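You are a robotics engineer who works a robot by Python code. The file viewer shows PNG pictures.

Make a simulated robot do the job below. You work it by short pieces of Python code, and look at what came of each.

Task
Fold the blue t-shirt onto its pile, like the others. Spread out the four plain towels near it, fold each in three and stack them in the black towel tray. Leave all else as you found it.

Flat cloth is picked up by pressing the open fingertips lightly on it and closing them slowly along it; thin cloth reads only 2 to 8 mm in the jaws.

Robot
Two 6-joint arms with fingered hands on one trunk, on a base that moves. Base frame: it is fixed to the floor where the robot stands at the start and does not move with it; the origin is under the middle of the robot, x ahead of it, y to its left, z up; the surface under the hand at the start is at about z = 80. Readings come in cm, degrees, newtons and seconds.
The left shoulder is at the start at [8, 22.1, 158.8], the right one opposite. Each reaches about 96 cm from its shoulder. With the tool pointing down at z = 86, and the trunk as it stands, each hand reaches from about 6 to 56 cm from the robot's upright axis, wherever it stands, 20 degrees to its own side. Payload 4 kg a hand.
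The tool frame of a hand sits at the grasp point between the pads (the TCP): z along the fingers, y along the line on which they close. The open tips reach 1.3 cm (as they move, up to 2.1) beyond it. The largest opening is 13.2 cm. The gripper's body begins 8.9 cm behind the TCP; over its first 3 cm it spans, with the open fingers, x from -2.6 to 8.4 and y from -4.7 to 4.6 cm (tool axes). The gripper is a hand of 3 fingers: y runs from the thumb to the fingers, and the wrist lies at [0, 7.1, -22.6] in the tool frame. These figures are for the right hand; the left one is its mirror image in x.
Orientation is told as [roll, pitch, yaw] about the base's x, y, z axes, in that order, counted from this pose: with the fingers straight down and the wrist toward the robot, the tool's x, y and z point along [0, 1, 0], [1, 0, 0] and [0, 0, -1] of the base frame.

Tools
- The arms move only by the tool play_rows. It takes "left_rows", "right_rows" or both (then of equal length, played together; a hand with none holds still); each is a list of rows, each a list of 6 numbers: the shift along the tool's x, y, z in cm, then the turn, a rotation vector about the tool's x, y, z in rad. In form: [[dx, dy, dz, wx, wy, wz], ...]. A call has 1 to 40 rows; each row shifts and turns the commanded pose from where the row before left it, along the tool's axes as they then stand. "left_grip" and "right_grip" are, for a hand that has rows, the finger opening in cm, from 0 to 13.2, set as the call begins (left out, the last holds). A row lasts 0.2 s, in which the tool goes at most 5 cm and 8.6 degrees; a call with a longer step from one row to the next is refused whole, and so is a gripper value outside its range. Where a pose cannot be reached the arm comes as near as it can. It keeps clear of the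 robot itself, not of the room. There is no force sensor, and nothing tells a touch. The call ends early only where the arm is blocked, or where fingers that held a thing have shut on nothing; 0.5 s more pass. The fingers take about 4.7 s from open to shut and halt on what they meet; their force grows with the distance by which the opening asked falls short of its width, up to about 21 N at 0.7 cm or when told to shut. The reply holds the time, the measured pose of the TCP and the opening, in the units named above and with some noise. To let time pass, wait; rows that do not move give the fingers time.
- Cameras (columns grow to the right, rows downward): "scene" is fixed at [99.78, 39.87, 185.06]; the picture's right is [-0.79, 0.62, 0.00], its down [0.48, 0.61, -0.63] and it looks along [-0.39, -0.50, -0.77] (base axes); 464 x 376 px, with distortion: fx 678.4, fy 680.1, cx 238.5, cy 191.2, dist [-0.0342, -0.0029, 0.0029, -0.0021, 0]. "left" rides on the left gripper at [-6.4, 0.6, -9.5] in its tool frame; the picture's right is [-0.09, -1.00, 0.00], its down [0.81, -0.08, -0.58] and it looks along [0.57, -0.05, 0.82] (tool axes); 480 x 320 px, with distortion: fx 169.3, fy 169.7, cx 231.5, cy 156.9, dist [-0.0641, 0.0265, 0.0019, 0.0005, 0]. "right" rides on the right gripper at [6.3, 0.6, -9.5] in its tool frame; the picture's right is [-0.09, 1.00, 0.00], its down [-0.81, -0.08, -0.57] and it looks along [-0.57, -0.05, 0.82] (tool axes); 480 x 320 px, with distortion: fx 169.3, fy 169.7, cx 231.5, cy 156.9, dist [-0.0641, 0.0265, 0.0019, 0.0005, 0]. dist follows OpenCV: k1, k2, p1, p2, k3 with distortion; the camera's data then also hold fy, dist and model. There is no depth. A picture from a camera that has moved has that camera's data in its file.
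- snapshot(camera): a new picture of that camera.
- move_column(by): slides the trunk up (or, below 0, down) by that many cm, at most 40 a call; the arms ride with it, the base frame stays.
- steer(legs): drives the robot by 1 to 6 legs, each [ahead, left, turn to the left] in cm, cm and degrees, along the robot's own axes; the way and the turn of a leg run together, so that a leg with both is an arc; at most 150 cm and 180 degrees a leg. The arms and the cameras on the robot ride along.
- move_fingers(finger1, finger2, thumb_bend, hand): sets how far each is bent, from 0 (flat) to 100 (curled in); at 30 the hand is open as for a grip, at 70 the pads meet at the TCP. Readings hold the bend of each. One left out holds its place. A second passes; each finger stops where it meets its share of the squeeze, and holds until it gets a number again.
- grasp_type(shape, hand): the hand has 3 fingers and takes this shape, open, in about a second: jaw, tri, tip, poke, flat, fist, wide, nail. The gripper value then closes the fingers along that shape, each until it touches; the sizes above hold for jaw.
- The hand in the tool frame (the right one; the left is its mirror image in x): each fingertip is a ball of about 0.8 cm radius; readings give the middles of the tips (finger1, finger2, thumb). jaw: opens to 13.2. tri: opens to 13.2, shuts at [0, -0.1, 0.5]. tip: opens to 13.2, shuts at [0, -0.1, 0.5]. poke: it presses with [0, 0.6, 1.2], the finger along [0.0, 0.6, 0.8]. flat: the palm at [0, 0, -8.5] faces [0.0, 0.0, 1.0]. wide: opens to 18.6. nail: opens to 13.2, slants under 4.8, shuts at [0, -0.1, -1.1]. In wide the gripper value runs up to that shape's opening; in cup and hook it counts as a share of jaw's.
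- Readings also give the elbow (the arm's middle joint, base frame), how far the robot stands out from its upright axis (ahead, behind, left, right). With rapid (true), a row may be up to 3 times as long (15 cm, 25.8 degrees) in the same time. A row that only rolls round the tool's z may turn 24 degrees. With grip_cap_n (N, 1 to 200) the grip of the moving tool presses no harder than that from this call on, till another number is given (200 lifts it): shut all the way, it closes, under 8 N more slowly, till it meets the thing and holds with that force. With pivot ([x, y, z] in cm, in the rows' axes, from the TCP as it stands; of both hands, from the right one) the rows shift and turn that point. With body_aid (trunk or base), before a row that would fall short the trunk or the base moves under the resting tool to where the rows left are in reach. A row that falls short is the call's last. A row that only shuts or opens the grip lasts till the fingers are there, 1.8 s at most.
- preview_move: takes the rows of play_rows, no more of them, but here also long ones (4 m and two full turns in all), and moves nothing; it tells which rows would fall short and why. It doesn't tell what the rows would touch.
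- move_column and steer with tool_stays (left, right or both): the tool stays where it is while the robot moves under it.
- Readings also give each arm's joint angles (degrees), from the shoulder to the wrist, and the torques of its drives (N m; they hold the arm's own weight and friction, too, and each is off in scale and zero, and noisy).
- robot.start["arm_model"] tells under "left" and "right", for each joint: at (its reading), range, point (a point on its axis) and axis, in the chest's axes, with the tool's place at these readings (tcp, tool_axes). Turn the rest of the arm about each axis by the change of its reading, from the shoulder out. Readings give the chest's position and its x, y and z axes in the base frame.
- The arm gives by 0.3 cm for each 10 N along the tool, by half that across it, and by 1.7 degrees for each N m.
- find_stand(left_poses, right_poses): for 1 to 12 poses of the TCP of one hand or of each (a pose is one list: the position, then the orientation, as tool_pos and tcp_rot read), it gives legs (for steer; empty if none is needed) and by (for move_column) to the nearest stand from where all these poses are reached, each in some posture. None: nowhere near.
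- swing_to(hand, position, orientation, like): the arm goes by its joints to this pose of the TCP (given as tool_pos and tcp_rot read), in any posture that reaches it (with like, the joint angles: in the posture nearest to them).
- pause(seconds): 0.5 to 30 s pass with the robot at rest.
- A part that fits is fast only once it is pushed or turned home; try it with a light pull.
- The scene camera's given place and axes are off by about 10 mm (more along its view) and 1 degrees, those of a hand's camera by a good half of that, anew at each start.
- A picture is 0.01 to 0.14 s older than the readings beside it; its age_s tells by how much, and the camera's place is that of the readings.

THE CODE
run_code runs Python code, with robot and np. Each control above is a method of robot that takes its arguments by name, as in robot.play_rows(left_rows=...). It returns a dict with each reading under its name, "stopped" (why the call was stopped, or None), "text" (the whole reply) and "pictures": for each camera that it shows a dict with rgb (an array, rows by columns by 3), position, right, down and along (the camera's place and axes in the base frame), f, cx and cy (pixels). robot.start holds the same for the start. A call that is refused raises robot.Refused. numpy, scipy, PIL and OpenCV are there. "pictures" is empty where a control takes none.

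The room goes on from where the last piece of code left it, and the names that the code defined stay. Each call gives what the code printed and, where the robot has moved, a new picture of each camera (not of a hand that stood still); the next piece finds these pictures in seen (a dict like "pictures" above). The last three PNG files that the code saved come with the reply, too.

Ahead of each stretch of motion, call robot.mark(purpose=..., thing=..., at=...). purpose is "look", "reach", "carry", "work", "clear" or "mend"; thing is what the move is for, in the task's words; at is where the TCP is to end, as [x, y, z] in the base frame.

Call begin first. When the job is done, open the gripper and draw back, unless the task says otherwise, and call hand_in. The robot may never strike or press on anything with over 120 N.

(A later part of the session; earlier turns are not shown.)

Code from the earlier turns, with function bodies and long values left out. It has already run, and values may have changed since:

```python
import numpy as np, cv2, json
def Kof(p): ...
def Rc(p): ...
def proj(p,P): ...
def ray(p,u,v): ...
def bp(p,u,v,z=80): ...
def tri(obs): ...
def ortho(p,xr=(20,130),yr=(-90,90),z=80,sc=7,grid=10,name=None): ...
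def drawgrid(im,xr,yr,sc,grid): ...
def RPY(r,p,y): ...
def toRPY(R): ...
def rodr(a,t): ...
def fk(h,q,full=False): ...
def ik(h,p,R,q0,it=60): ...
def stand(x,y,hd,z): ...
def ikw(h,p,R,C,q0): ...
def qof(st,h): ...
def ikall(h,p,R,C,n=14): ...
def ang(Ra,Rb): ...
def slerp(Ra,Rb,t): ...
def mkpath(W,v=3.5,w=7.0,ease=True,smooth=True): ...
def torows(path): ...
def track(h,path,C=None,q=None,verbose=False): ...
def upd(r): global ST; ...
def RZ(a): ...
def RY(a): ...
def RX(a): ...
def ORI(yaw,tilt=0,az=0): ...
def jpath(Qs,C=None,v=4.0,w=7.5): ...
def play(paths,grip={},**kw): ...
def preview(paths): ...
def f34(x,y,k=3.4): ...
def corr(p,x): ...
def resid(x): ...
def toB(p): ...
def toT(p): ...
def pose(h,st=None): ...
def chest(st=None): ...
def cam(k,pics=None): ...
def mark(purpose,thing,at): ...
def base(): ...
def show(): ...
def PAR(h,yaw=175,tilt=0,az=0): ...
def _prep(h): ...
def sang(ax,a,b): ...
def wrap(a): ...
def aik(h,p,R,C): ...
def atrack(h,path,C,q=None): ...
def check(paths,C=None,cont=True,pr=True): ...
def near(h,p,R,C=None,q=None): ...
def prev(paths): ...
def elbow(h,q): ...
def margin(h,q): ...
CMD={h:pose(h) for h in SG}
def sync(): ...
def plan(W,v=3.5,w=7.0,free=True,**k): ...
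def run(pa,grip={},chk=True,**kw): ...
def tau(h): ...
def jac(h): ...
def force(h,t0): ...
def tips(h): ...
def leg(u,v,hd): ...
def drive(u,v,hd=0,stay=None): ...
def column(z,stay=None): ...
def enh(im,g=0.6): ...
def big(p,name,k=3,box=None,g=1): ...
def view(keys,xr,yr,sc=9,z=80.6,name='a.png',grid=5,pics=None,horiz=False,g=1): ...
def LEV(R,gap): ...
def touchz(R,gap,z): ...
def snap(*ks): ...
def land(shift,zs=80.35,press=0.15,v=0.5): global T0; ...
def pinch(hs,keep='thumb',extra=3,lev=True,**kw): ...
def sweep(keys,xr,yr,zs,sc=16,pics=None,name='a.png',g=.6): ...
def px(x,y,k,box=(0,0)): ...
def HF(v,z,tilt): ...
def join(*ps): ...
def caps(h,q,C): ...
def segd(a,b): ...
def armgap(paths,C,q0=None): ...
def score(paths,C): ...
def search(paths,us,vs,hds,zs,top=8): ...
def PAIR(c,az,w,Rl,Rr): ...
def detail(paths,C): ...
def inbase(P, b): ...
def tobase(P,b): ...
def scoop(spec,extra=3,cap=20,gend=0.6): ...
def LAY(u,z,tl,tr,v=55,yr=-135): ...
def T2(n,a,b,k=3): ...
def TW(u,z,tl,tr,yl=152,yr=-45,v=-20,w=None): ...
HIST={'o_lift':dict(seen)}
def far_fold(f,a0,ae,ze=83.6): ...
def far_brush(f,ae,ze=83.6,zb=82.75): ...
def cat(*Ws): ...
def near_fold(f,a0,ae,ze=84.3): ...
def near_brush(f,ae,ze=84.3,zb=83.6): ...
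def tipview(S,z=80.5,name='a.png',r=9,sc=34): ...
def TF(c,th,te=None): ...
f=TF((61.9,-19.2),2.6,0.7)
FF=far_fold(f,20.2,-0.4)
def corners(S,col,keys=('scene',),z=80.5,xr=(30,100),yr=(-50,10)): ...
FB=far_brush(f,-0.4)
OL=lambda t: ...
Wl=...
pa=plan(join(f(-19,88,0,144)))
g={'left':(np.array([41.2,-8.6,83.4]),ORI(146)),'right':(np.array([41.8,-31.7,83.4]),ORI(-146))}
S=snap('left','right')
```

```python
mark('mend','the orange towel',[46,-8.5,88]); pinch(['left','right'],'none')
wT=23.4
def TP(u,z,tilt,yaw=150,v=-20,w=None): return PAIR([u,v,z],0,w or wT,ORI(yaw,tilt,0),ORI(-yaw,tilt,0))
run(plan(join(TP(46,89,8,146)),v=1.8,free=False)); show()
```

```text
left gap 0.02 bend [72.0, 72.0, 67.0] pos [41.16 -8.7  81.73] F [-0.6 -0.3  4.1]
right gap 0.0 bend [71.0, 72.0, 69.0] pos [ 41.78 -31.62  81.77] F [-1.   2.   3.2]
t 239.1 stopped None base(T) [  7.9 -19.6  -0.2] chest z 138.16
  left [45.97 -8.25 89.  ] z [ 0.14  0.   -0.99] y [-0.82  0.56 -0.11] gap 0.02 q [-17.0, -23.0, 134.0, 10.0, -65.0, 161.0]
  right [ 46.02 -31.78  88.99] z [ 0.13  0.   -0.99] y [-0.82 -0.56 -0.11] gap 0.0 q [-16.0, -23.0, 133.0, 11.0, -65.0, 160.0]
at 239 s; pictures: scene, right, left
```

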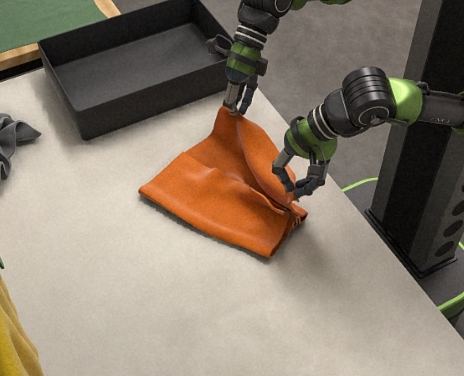

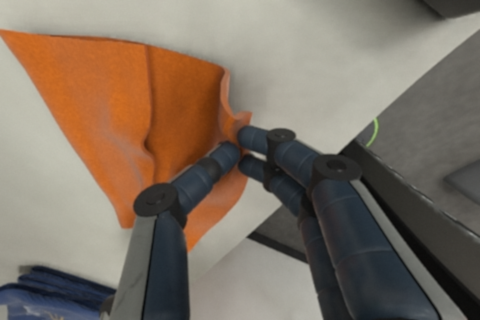

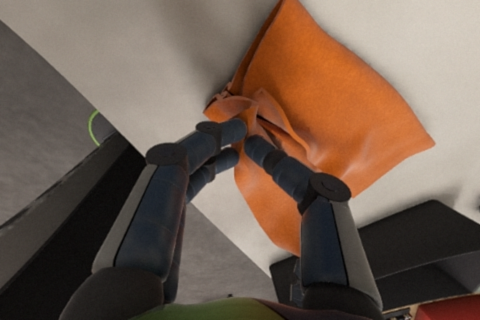

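```python
pa=plan(join(TP(62,106,20,146),TP(79,123,34,148),TP(89,130,40,150)),v=[3.2,3.2,2.5],free=False); check(pa)
mark('mend','the orange towel',pa['left'][-1][0]); run(pa); show()
```

```text
left n 22 margin 11 (row 0 j6) maxstep 4 q0 [-17.0, -23.0, 133.0, 10.0, -65.0, 161.0] qend [-7.0, 51.0, 93.0, 13.0, -68.0, 153.0] elbow zmin 100 wrist umax 70 zmin 111
right n 22 margin 12 (row 0 j6) maxstep 4 q0 [-16.0, -22.0, 133.0, 11.0, -65.0, 160.0] qend [-7.0, 51.0, 93.0, 13.0, -68.0, 153.0] elbow zmin 101 wrist umax 70 zmin 111
  [right off by [ 0.1 -0.5 -0. ] 0.4 deg]
t 245.1 stopped None base(T) [  7.9 -19.6  -0.2] chest z 138.16
  left [ 88.81  -8.27 130.22] z [ 0.65  0.   -0.76] y [-0.66  0.5  -0.56] gap 0.05 q [-7.0, 51.0, 96.0, 12.0, -69.0, 154.0]
  right [ 89.13 -32.16 129.97] z [ 0.64  0.   -0.77] y [-0.66 -0.5  -0.56] gap 0.0 q [-7.0, 51.0, 94.0, 13.0, -69.0, 153.0]
at 245 s; pictures: scene, right, left
```

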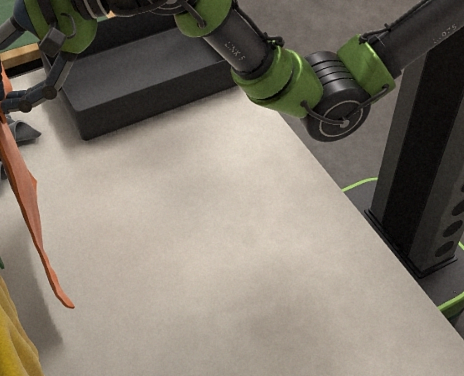

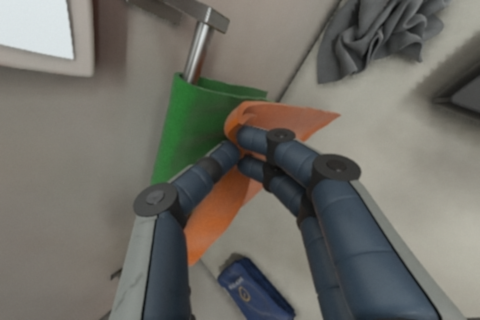

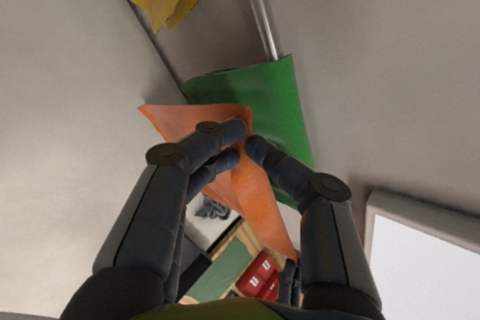

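```python
HIST['o_hang2']=dict(seen)
X,res=tri([(cam('scene'),75,308),(cam('left'),138,107)]); print(X.round(1),res, bp(cam('right'),340,114,X[2]).round(1))
zt=130-(X[2]-80.5); print('touch at',zt)
Lp=join(TP(86.5,zt+1.5,40,150),TP(79,zt-4,36,150),TP(63,103,25,148),TP(49,90,14,146),TP(41.6,82.6,4,144))
pa=plan(Lp,v=[3,3,3.2,3,1.8]); check(pa)
mark('work','the orange towel',Lp['left'][-1][0]); run(pa); show()
S=snap(); view(['scene'],(33,97),(-48,5),sc=12,z=80.5,pics=S)
```

```text
[90.4 -5.4 86.6] [array([-1.5,  0.2]), array([-0.9,  0.3])] [ 87.8 -35.   86.6]
touch at 123.90015779685874
left n 27 margin 13 (row 25 j6) maxstep 5 q0 [-7.0, 51.0, 95.0, 12.0, -69.0, 154.0] qend [-19.0, -29.0, 127.0, 12.0, -57.0, 159.0] elbow zmin 100 wrist umax 69 zmin 105
right n 27 margin 13 (row 18 j2) maxstep 5 q0 [-7.0, 51.0, 94.0, 13.0, -69.0, 153.0] qend [-18.0, -29.0, 127.0, 13.0, -57.0, 158.0] elbow zmin 100 wrist umax 70 zmin 105
t 252.3 stopped None base(T) [  7.9 -19.6  -0.2] chest z 138.16
  left [41.37 -8.13 82.85] z [ 0.06 -0.   -1.  ] y [-0.81  0.59 -0.05] gap 0.0 q [-18.0, -29.0, 128.0, 13.0, -57.0, 158.0]
  right [ 41.53 -31.59  82.76] z [ 0.06  0.   -1.  ] y [-0.81 -0.58 -0.05] gap 0.0 q [-19.0, -29.0, 128.0, 12.0, -57.0, 160.0]
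at 252 s; pictures: scene, right, left, a.png
```

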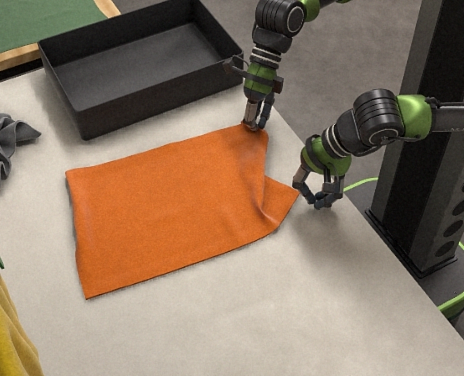

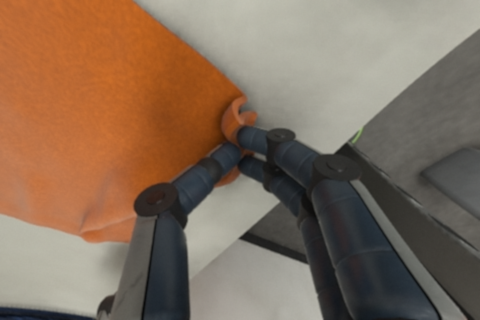

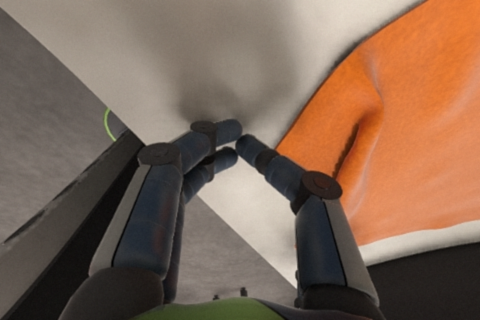

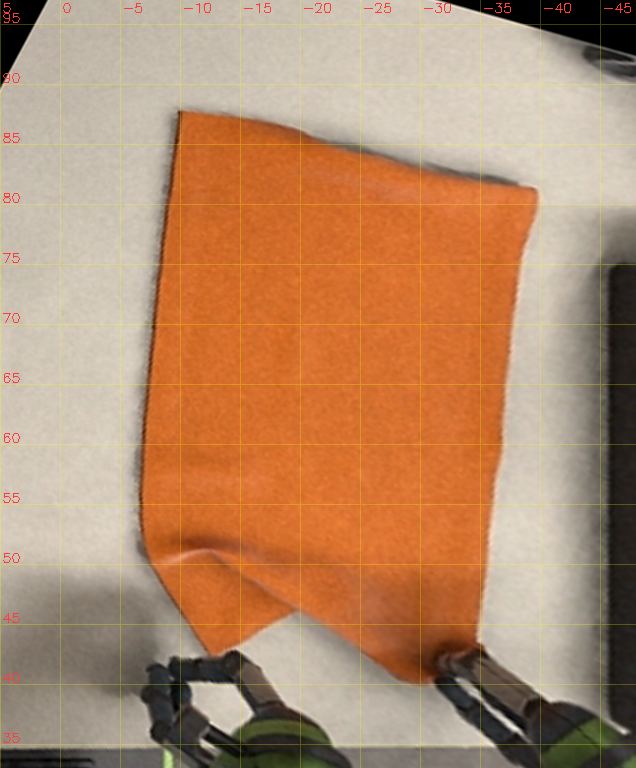

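```python
view(['left','scene'],(36,58),(-26,-2),sc=28,z=80.5,pics=S,grid=2,horiz=True,g=.8)
big(S['right'],'b.png',6,(170,70,340,220),g=.7)
big(HIST['o_hang2']['left'],'c.png',6,(150,60,330,220),g=.7)
```

```text
at 252 s; pictures: a.png, b.png, c.png
```

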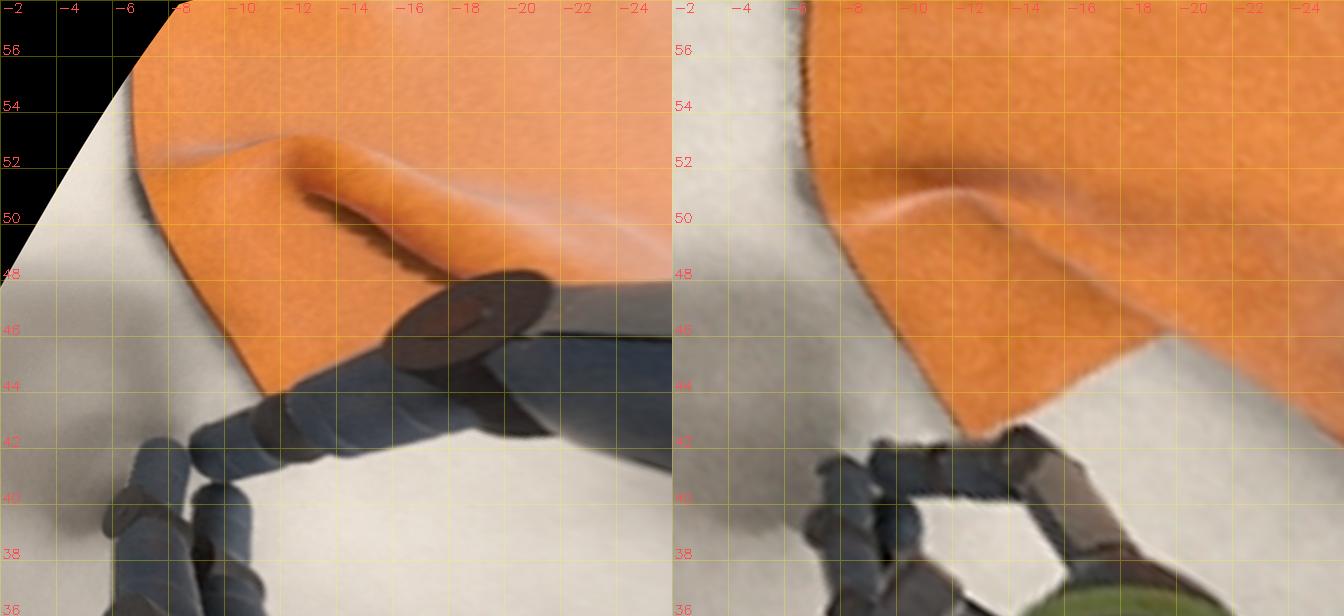

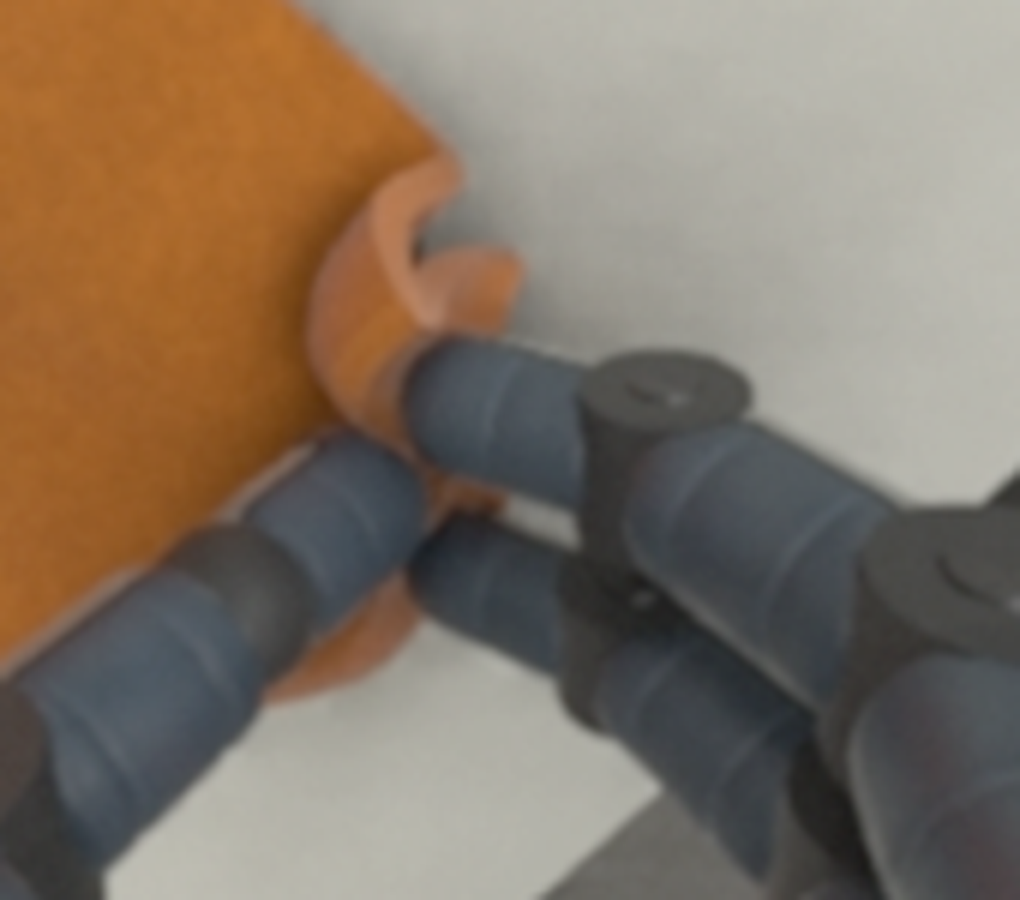

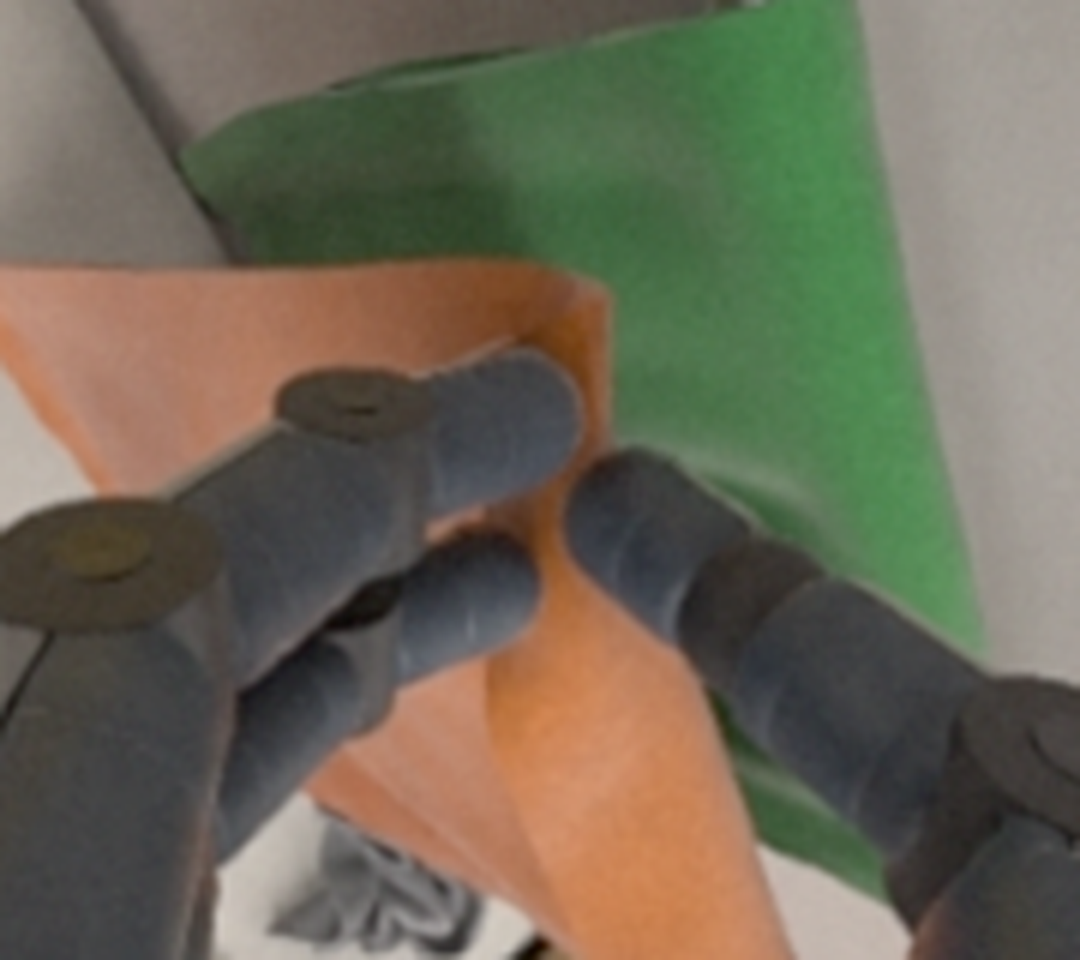

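```python
pR=pose('right')
W={'left':[((43.5,-10.5,85),ORI(144)),((46.9,-14.0,84.2),ORI(145))],'right':[(pR[0]+[-0.3,0,0.0],ORI(-144)),((41.8,-31.2,84),ORI(-146))]}
pa=plan(W,v=0.7); check(pa)
mark('mend','the orange towel',W['left'][-1][0]); run(pa,{'left':5.2,'right':5.2}); show()
S=snap('left','right'); tipview(S)
```

```text
left n 15 margin 2 (row 15 j6) maxstep 2 q0 [-18.0, -29.0, 127.0, 13.0, -58.0, 158.0] qend [-25.0, -14.0, 120.0, 7.0, -67.0, 170.0] elbow zmin 101 wrist umax 41 zmin 105
right n 15 margin 9 (row 15 j6) maxstep 1 q0 [-18.0, -28.0, 127.0, 12.0, -58.0, 159.0] qend [-18.0, -25.0, 128.0, 11.0, -64.0, 163.0] elbow zmin 103 wrist umax 36 zmin 105
t 255.8 stopped None base(T) [  7.9 -19.6  -0.2] chest z 138.16
  left [ 46.9  -14.05  84.2 ] z [ 0.  0. -1.] y [-0.82  0.58  0.  ] gap 5.09 q [-25.0, -15.0, 121.0, 7.0, -67.0, 170.0]
  right [ 41.87 -31.23  83.92] z [ 0. -0. -1.] y [-0.83 -0.56 -0.  ] gap 5.23 q [-19.0, -26.0, 128.0, 11.0, -64.0, 163.0]
at 256 s; pictures: scene, right, left, a.png
```

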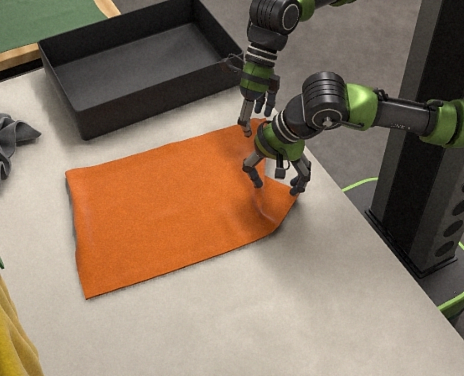

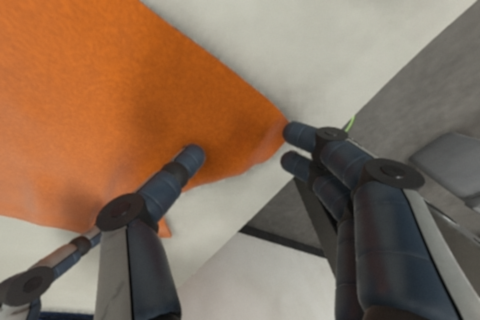

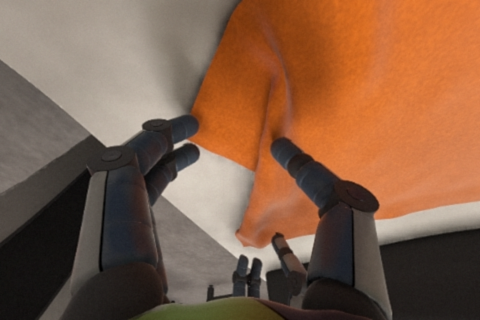

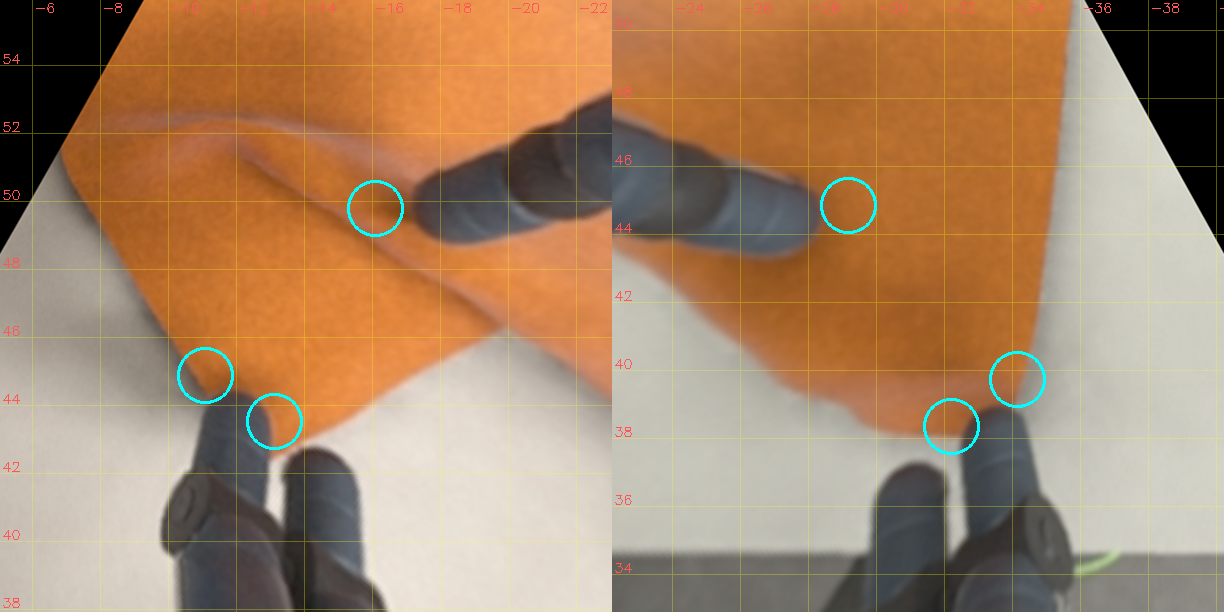

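```python
mark('mend','the orange towel',[41,-31.8,81.7])
land({'right':(-0.7,-0.4)},zs=80.5,press=0.25); pinch(['right'],'thumb')
run(plan({'left':[((46.2,-13.2,83.2),ORI(145))]},v=0.3),{'left':2.4})
land({'left':(0,0)},zs=80.5,press=0.15)
p,R=CMD['left']
run(plan({'left':[(p+[-1.2,3.2,0],ORI(135)),(p+[-2.4,6.0,0],ORI(122)),(p+[-2.3,5.6,2.2],ORI(130))]},v=[1.2,1.2,1.5],free=False))
run(plan({'left':[((44.0,-8.6,84),ORI(147))]},v=0.3),{'left':5.2}); show()
S=snap(); tipview(S); big(S['right'],'b.png',5,(150,60,350,230),g=.7)
```

```text
right cmd [ 41.17 -31.63  81.54] meas [ 41.16 -31.59  81.67] F [1.6 1.4 2.3] tips z [81.24 81.17 81.39]
right gap 0.0 bend [70.0, 70.0, 70.0] pos [ 43.19 -30.26  81.71] F [-0.1  1.5  3. ]
left cmd [ 46.19 -13.21  81.74] meas [ 46.23 -13.2   81.78] F [0.5 0.5 1.5] tips z [81.19 81.31 81.42]
t 267.7 stopped None base(T) [  7.9 -19.6  -0.2] chest z 138.16
  left [44.03 -8.61 84.  ] z [-0.  0. -1.] y [-0.84  0.55  0.  ] gap 5.21 q [-17.0, -22.0, 126.0, 11.0, -66.0, 163.0]
  right [ 43.15 -30.29  81.71] z [ 0. -0. -1.] y [-0.83 -0.56 -0.  ] gap 0.0 q [-20.0, -24.0, 123.0, 10.0, -61.0, 164.0]
at 268 s; pictures: scene, right, left, a.png, b.png
```

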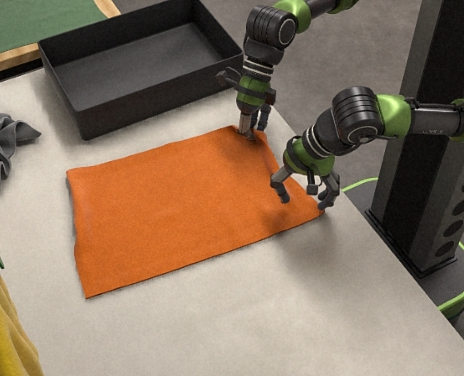

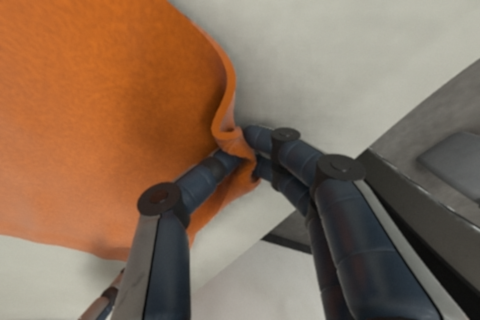

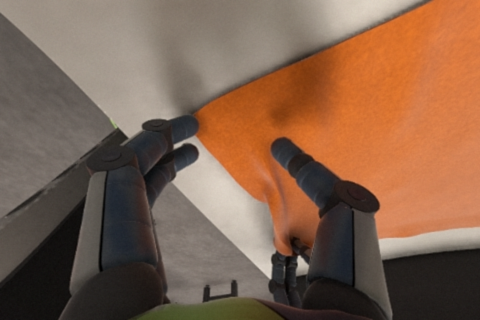

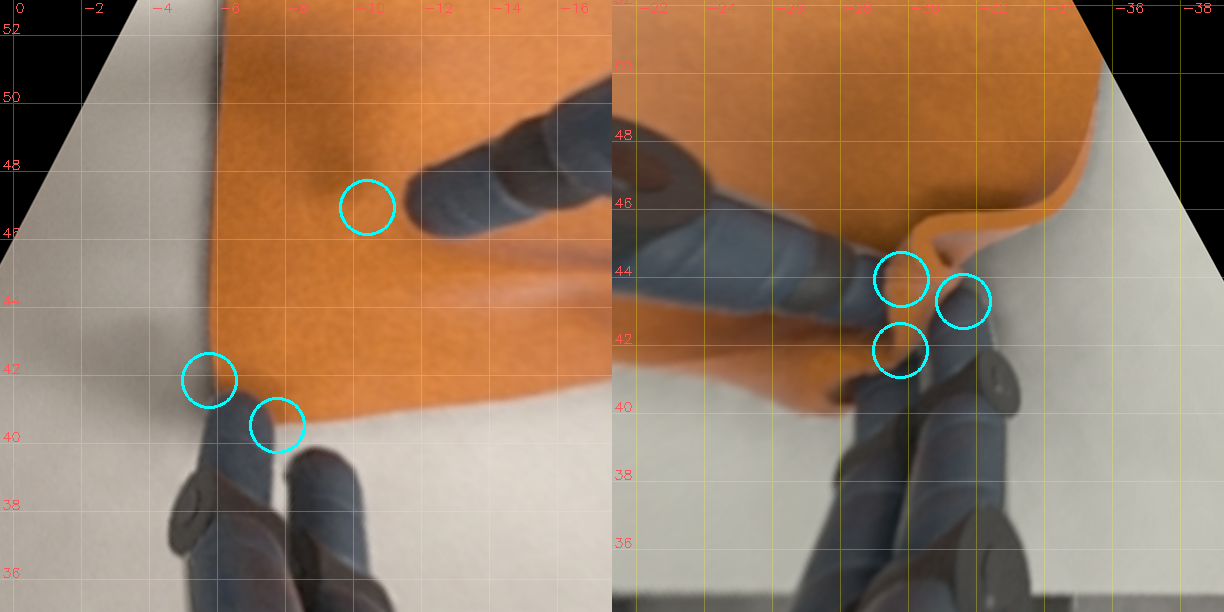

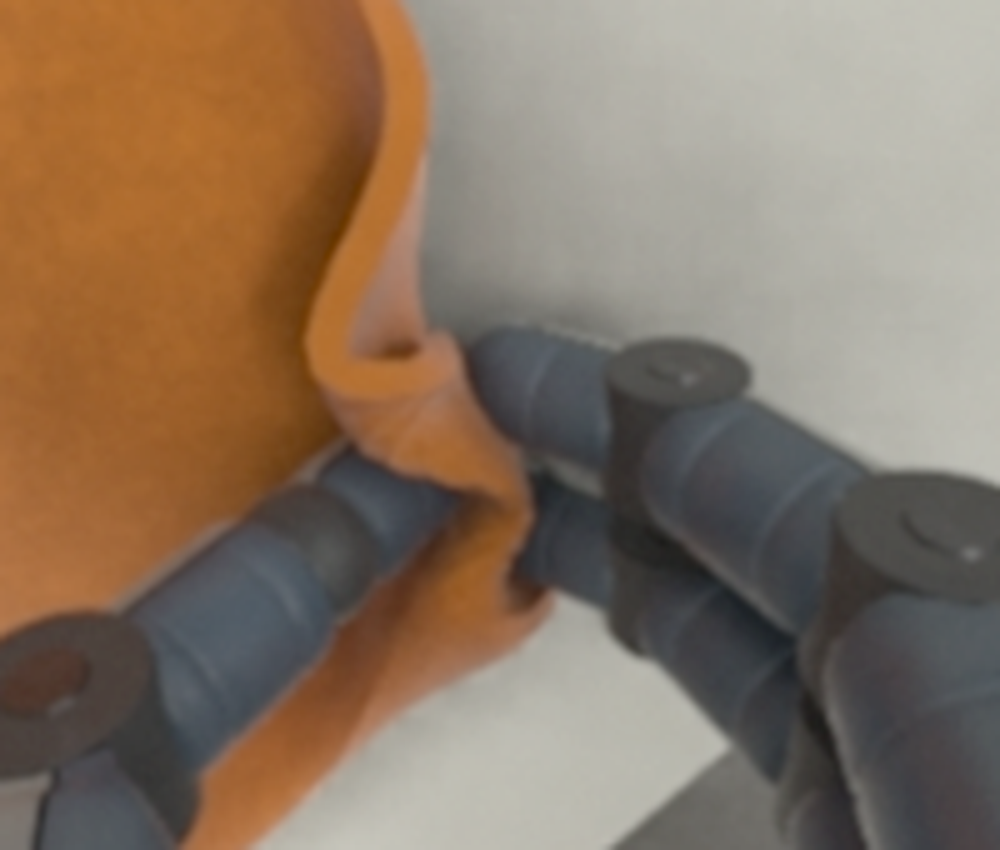

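```python
mark('mend','the orange towel',[44,-8.8,81.7])
land({'left':(0.1,-0.3)},zs=80.5,press=0.3); pinch(['left'],'thumb')
S=snap('left'); big(S['left'],'b.png',5,(150,60,350,230),g=.7)
```

```text
left cmd [44.13 -8.91 81.5 ] meas [44.12 -8.9  81.71] F [-0.4 -0.8  2.9] tips z [81.2  81.2  81.29]
left gap 0.0 bend [69.0, 68.0, 70.0] pos [ 46.17 -10.19  81.76] F [-3.1  0.8  5.7]
at 272 s; pictures: scene, left, b.png
```

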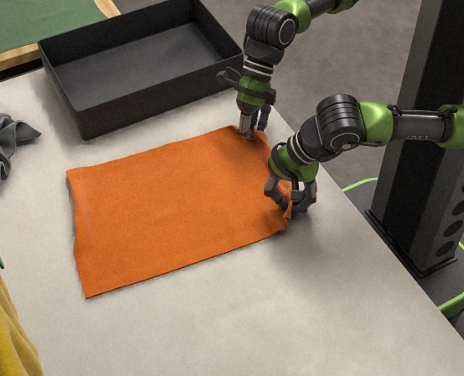

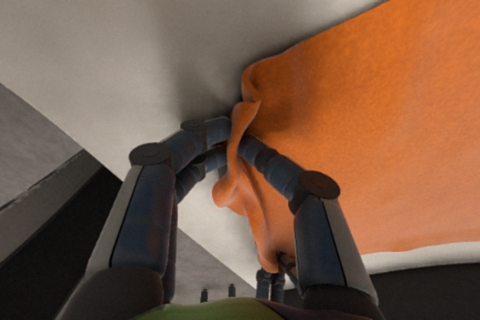

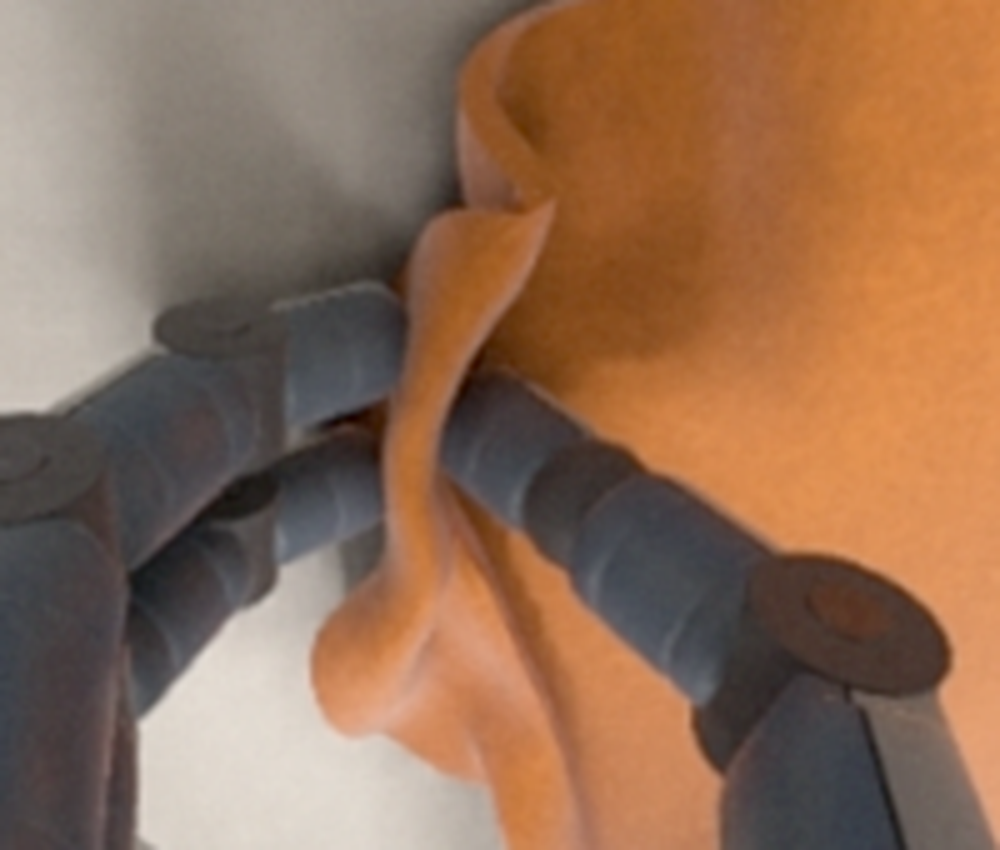

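```python
wT=20.8
pa=plan(join(TP(47,90,6,144),TP(54,108,22,142),TP(60,122,38,142)),v=[2,3.2,3.2],free=False); check(pa)
mark('mend','the orange towel',pa['left'][-1][0]); run(pa)
drive(-24,-20,0); show()
```

```text
left n 18 margin -1 (row 16 j3) maxstep 4 q0 [-19.0, -18.0, 119.0, 10.0, -62.0, 164.0] qend [-16.0, 19.0, 148.0, 8.0, -94.0, 155.0] elbow zmin 100 wrist umax 42 zmin 104
right n 18 margin -1 (row 16 j3) maxstep 4 q0 [-19.0, -23.0, 123.0, 11.0, -61.0, 163.0] qend [-15.0, 19.0, 148.0, 9.0, -94.0, 155.0] elbow zmin 101 wrist umax 42 zmin 104
left n 18 margin -1 (row 16 j3) maxstep 4 q0 [-19.0, -18.0, 119.0, 10.0, -62.0, 164.0] qend [-16.0, 19.0, 148.0, 8.0, -94.0, 155.0] elbow zmin 100 wrist umax 42 zmin 104
right n 18 margin -1 (row 16 j3) maxstep 4 q0 [-19.0, -23.0, 123.0, 11.0, -61.0, 163.0] qend [-15.0, 19.0, 148.0, 9.0, -94.0, 155.0] elbow zmin 101 wrist umax 42 zmin 104
Traceback (most recent call last):
  File "code94", line 4, in <module>
    mark('mend','the orange towel',pa['left'][-1][0]); run(pa)
                                                       ~~~^^^^
  File "code20", line 13, in run
    check(pa); raise RuntimeError('NOT RUN: '+t[:400])
               ^^^^^^^^^^^^^^^^^^^^^^^^^^^^^^^^^^^^^^^
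RuntimeError: NOT RUN: left hand would fall short: row 13, 14, 15 (row 13: joint 3 at its end (1 is at the shoulder); short by 2.6 cm and 3.0 degrees; the last pose is in reach with the trunk moved by -10.0 cm; with body_aid the robot looks for a place from which the rows are in reach)
at 272 s; pictures: scene
```

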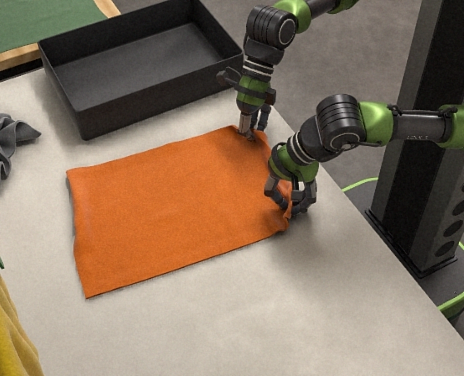

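```python
pa=plan(join(TP(48,90,6,144),TP(57,107,20,143),TP(64,123,33,144)),v=[2,3.2,3.2],free=False); check(pa)
mark('mend','the orange towel',pa['left'][-1][0]); run(pa)
drive(-28,-20,0); show()
```

```text
left n 19 margin 6 (row 15 j3) maxstep 4 q0 [-19.0, -18.0, 119.0, 10.0, -62.0, 164.0] qend [-14.0, 27.0, 139.0, 10.0, -97.0, 157.0] elbow zmin 100 wrist umax 47 zmin 104
right n 19 margin 6 (row 15 j3) maxstep 4 q0 [-19.0, -23.0, 123.0, 11.0, -61.0, 163.0] qend [-13.0, 27.0, 139.0, 10.0, -97.0, 157.0] elbow zmin 101 wrist umax 47 zmin 104
t 279.9 stopped None base(T) [-28.  -20.5   0.5] chest z 138.16
  left [ 27.8   -9.91 123.25] z [ 0.55  0.   -0.84] y [-0.68  0.59 -0.44] gap 0.0 q [-14.0, 27.0, 141.0, 10.0, -98.0, 158.0]
  right [ 28.02 -30.74 123.13] z [ 0.55  0.   -0.84] y [-0.68 -0.59 -0.44] gap 0.0 q [-14.0, 27.0, 140.0, 10.0, -98.0, 158.0]
at 280 s; pictures: scene, right, left
```

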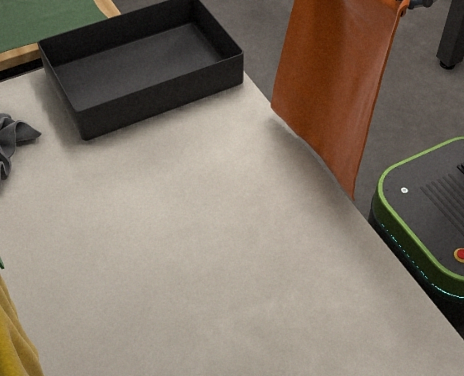

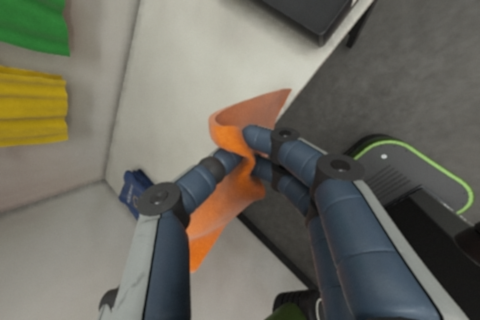

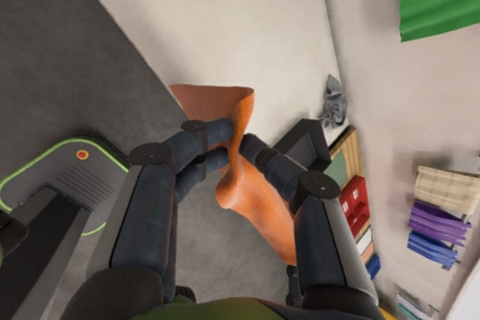

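```python
HIST['o_back']=dict(seen)
print(tri([(cam('scene'),353,198),(cam('left'),171,86)]),tri([(cam('scene'),272,108),(cam('right'),290,90)]))
big(seen['scene'],'a.png',5,(250,60,420,240),g=.8)
```

```text
(array([34.84908823, -5.11085384, 82.41865885]), [array([0.4, 0.2]), array([0.3, 0.1])]) (array([ 36.05977585, -34.20229128,  81.99801317]), [array([ 0.1, -0. ]), array([-0. , -0.1])])
at 280 s; pictures: a.png
```

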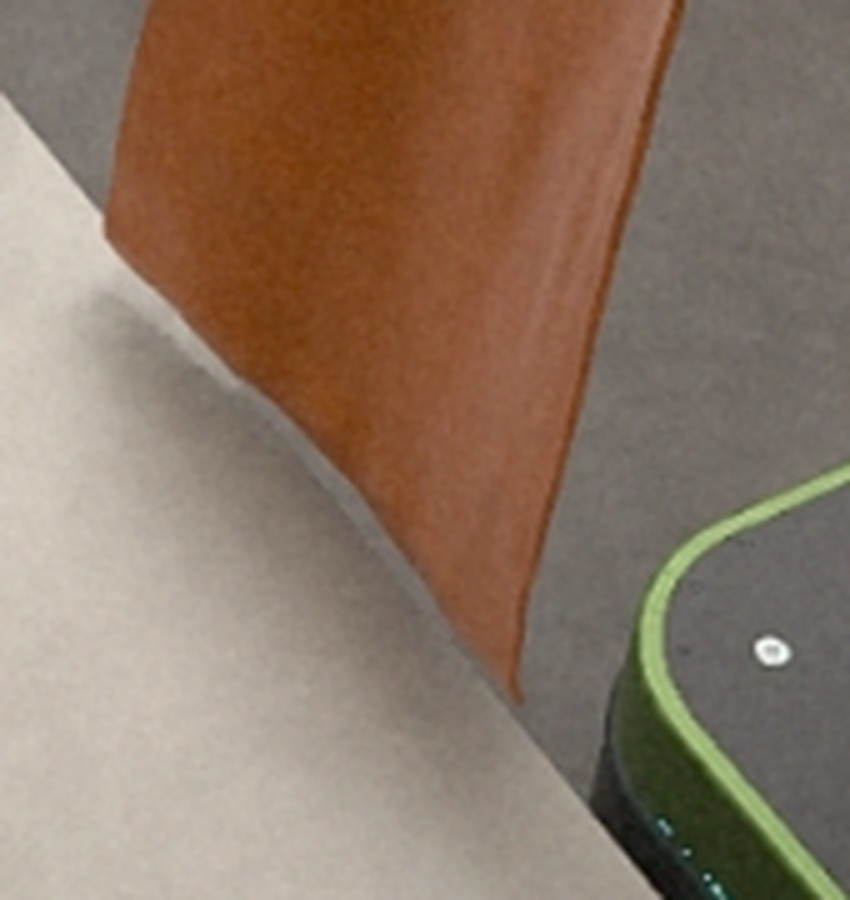

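```python
upd(robot.pause(seconds=1.5))
S=snap('scene','left'); big(S['scene'],'a.png',4,(250,40,420,240),g=.8)
```

```text
at 285 s; pictures: scene, a.png
```

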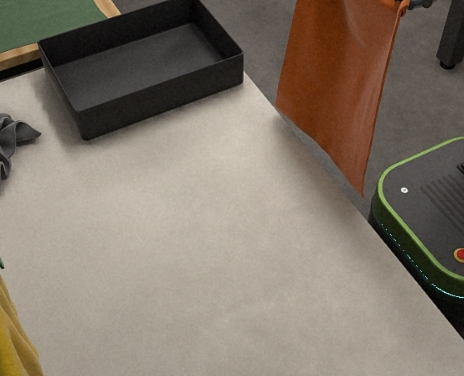

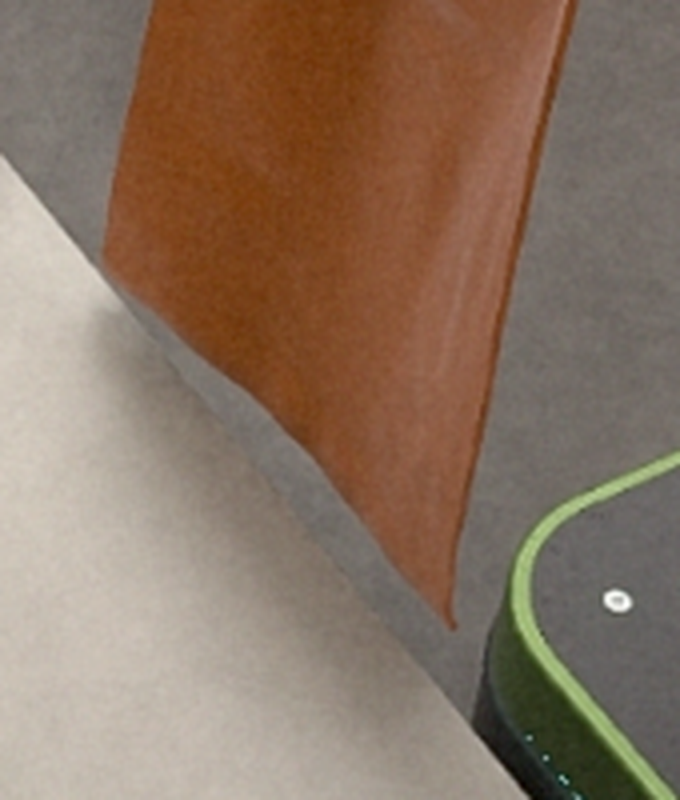

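```python
pa=plan(join(TP(24.5,123,16,142,-20.3),TP(24,116,14,142,-20.3),TP(24,96,6,144,-20.3)),v=[1.5,2,3.2],w=4); check(pa)
mark('work','the orange towel',pa['left'][-1][0]); run(pa); show()
S=snap('scene'); big(S['scene'],'a.png',4,(230,40,440,260),g=.8)
```

```text
left n 17 margin -3 (row 6 j5) maxstep 5 q0 [-14.0, 27.0, 140.0, 10.0, -98.0, 158.0] qend [-12.0, 5.0, 121.0, 15.0, -83.0, 158.0] elbow zmin 101 wrist umax 16 zmin 118
right n 17 margin -3 (row 6 j5) maxstep 5 q0 [-13.0, 27.0, 140.0, 10.0, -98.0, 158.0] qend [-12.0, 5.0, 121.0, 14.0, -83.0, 158.0] elbow zmin 101 wrist umax 16 zmin 118
  [left off by [ 2.  -0.2  0.1] 3.6 deg]
  [right off by [ 2.   0.2 -0. ] 3.5 deg]
t 289.4 stopped None base(T) [-28.  -20.5   0.5] chest z 138.16
  left [ 26.05 -10.13  96.06] z [ 0.17 -0.01 -0.99] y [-0.8   0.58 -0.14] gap 0.0 q [-12.0, 5.0, 120.0, 14.0, -78.0, 157.0]
  right [ 26.03 -30.48  95.99] z [ 0.16  0.   -0.99] y [-0.8  -0.59 -0.13] gap 0.0 q [-12.0, 5.0, 120.0, 14.0, -78.0, 157.0]
at 290 s; pictures: scene, right, left, a.png
```

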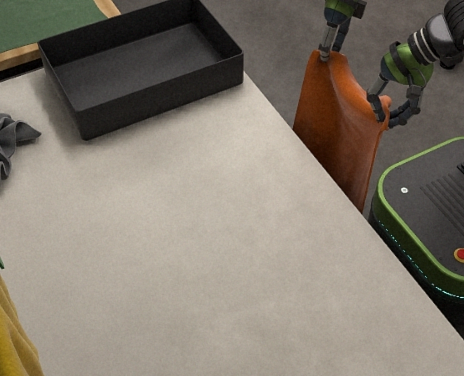

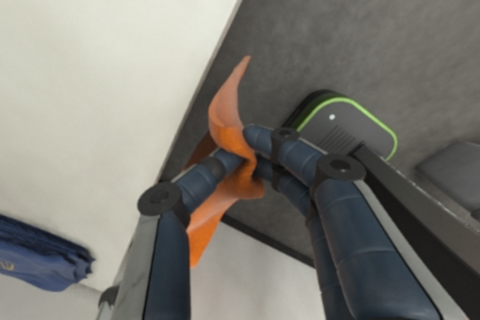

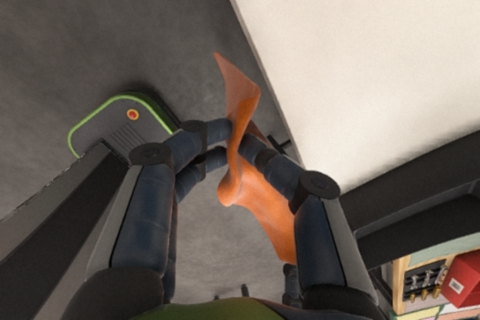

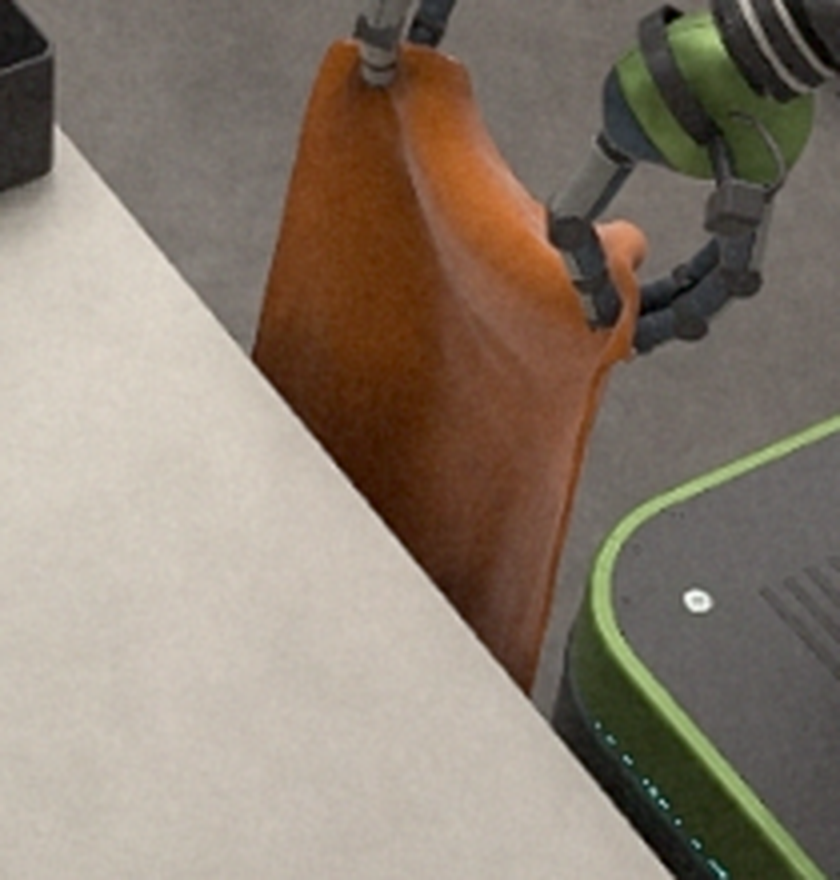

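```python
def run(pa,grip={},chk=True,**kw):
    if chk:
        m=check(pa,pr=False); t=prev({h:pa[h][:41] for h in pa})
        if not t.startswith('every row') or -50<m<-0.7:
            check(pa); raise RuntimeError('NOT RUN: '+t[:400])
    r=play(pa,grip,**kw)
    for h in pa: CMD[h]=pa[h][-1]
    if r['stopped']: sync()
    return r
mark('work','the orange towel',[80,-9.6,84])
drive(8.5,-20,0)
pa=plan(join(TP(72,89,0,150),TP(80.5,84,-4,154)),v=[2.5,2]); check(pa); run(pa); show()
S=snap(); view(['scene'],(30,92),(-48,5),sc=12,z=80.5,pics=S)
```

```text
left n 12 margin 13 (row 6 j6) maxstep 7 q0 [-12.0, 5.0, 119.0, 14.0, -78.0, 157.0] qend [-8.0, 37.0, 53.0, 14.0, -56.0, 158.0] elbow zmin 101 wrist umax 76 zmin 107
right n 12 margin 13 (row 6 j6) maxstep 7 q0 [-12.0, 5.0, 119.0, 14.0, -78.0, 157.0] qend [-9.0, 38.0, 52.0, 14.0, -56.0, 158.0] elbow zmin 101 wrist umax 76 zmin 107
t 295.7 stopped None base(T) [  8.4 -20.3  -0.4] chest z 138.16
  left [80.71 -9.57 83.82] z [-0.07 -0.   -1.  ] y [-0.9   0.44  0.06] gap 0.0 q [-8.0, 36.0, 55.0, 14.0, -57.0, 158.0]
  right [ 80.65 -30.44  83.87] z [-0.07 -0.   -1.  ] y [-0.9  -0.44  0.06] gap 0.0 q [-9.0, 37.0, 54.0, 14.0, -57.0, 159.0]
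at 296 s; pictures: scene, right, left, a.png
```

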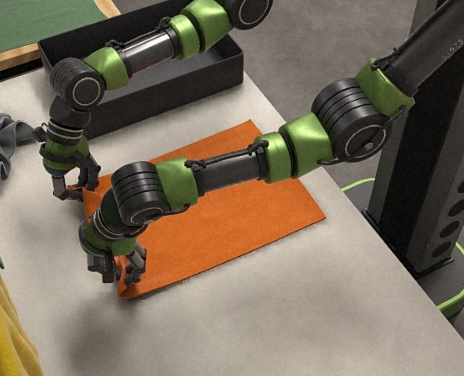

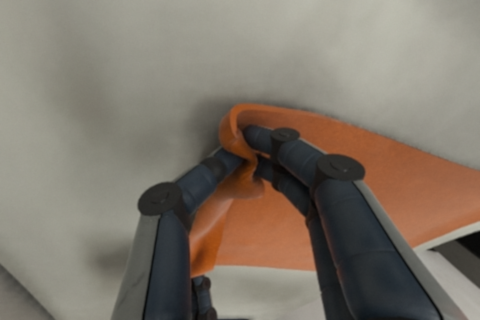

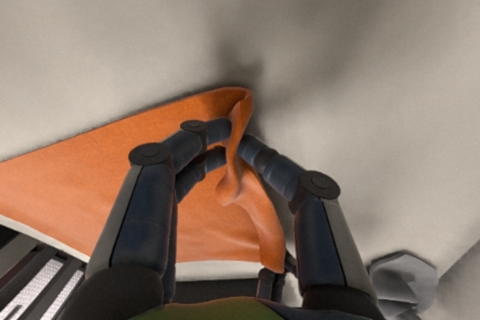

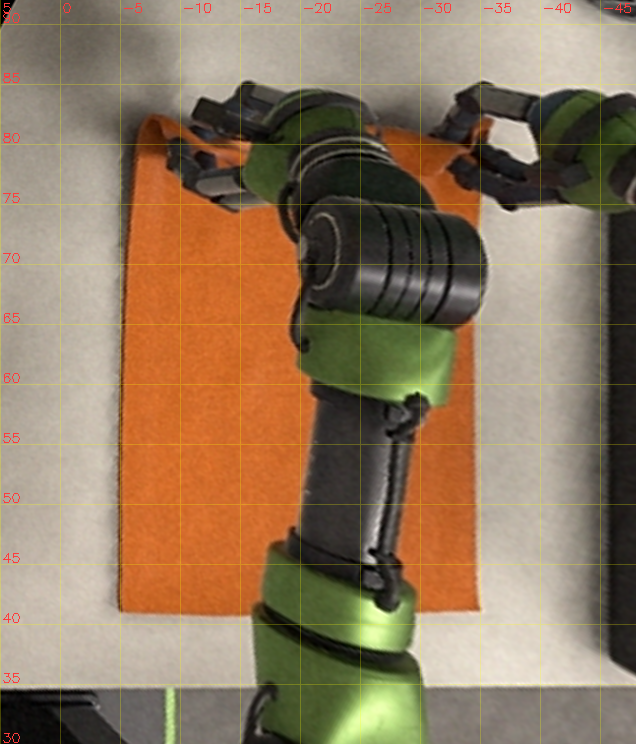

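```python
pa=plan(join(TP(79,87,0,153),TP(73,89,3,151),TP(67.5,86.3,3,149),TP(65,83.2,0,148)),v=[2,2,2,1.5],free=False); check(pa)
mark('work','the orange towel',pa['left'][-1][0]); run(pa); show()
S=snap(); view(['scene'],(36,82),(-44,0),sc=16,z=80.8,pics=S); big(S['left'],'b.png',4,(110,40,370,240),g=.7); big(S['right'],'c.png',4,(110,40,370,240),g=.7)
```

```text
left n 13 margin 13 (row 5 j6) maxstep 7 q0 [-8.0, 37.0, 54.0, 14.0, -57.0, 159.0] qend [-10.0, 8.0, 96.0, 15.0, -66.0, 157.0] elbow zmin 102 wrist umax 76 zmin 106
right n 13 margin 12 (row 5 j6) maxstep 7 q0 [-9.0, 37.0, 53.0, 14.0, -56.0, 159.0] qend [-11.0, 8.0, 95.0, 15.0, -66.0, 157.0] elbow zmin 102 wrist umax 76 zmin 106
t 298.8 stopped None base(T) [  8.4 -20.3  -0.4] chest z 138.16
  left [65.2  -9.57 83.12] z [ 0.  0. -1.] y [-0.85  0.53  0.  ] gap 0.0 q [-10.0, 8.0, 96.0, 15.0, -66.0, 157.0]
  right [ 65.15 -30.37  83.15] z [ 0. -0. -1.] y [-0.85 -0.53  0.  ] gap 0.0 q [-11.0, 8.0, 95.0, 14.0, -66.0, 158.0]
at 299 s; pictures: scene, right, left, a.png, b.png, c.png
```

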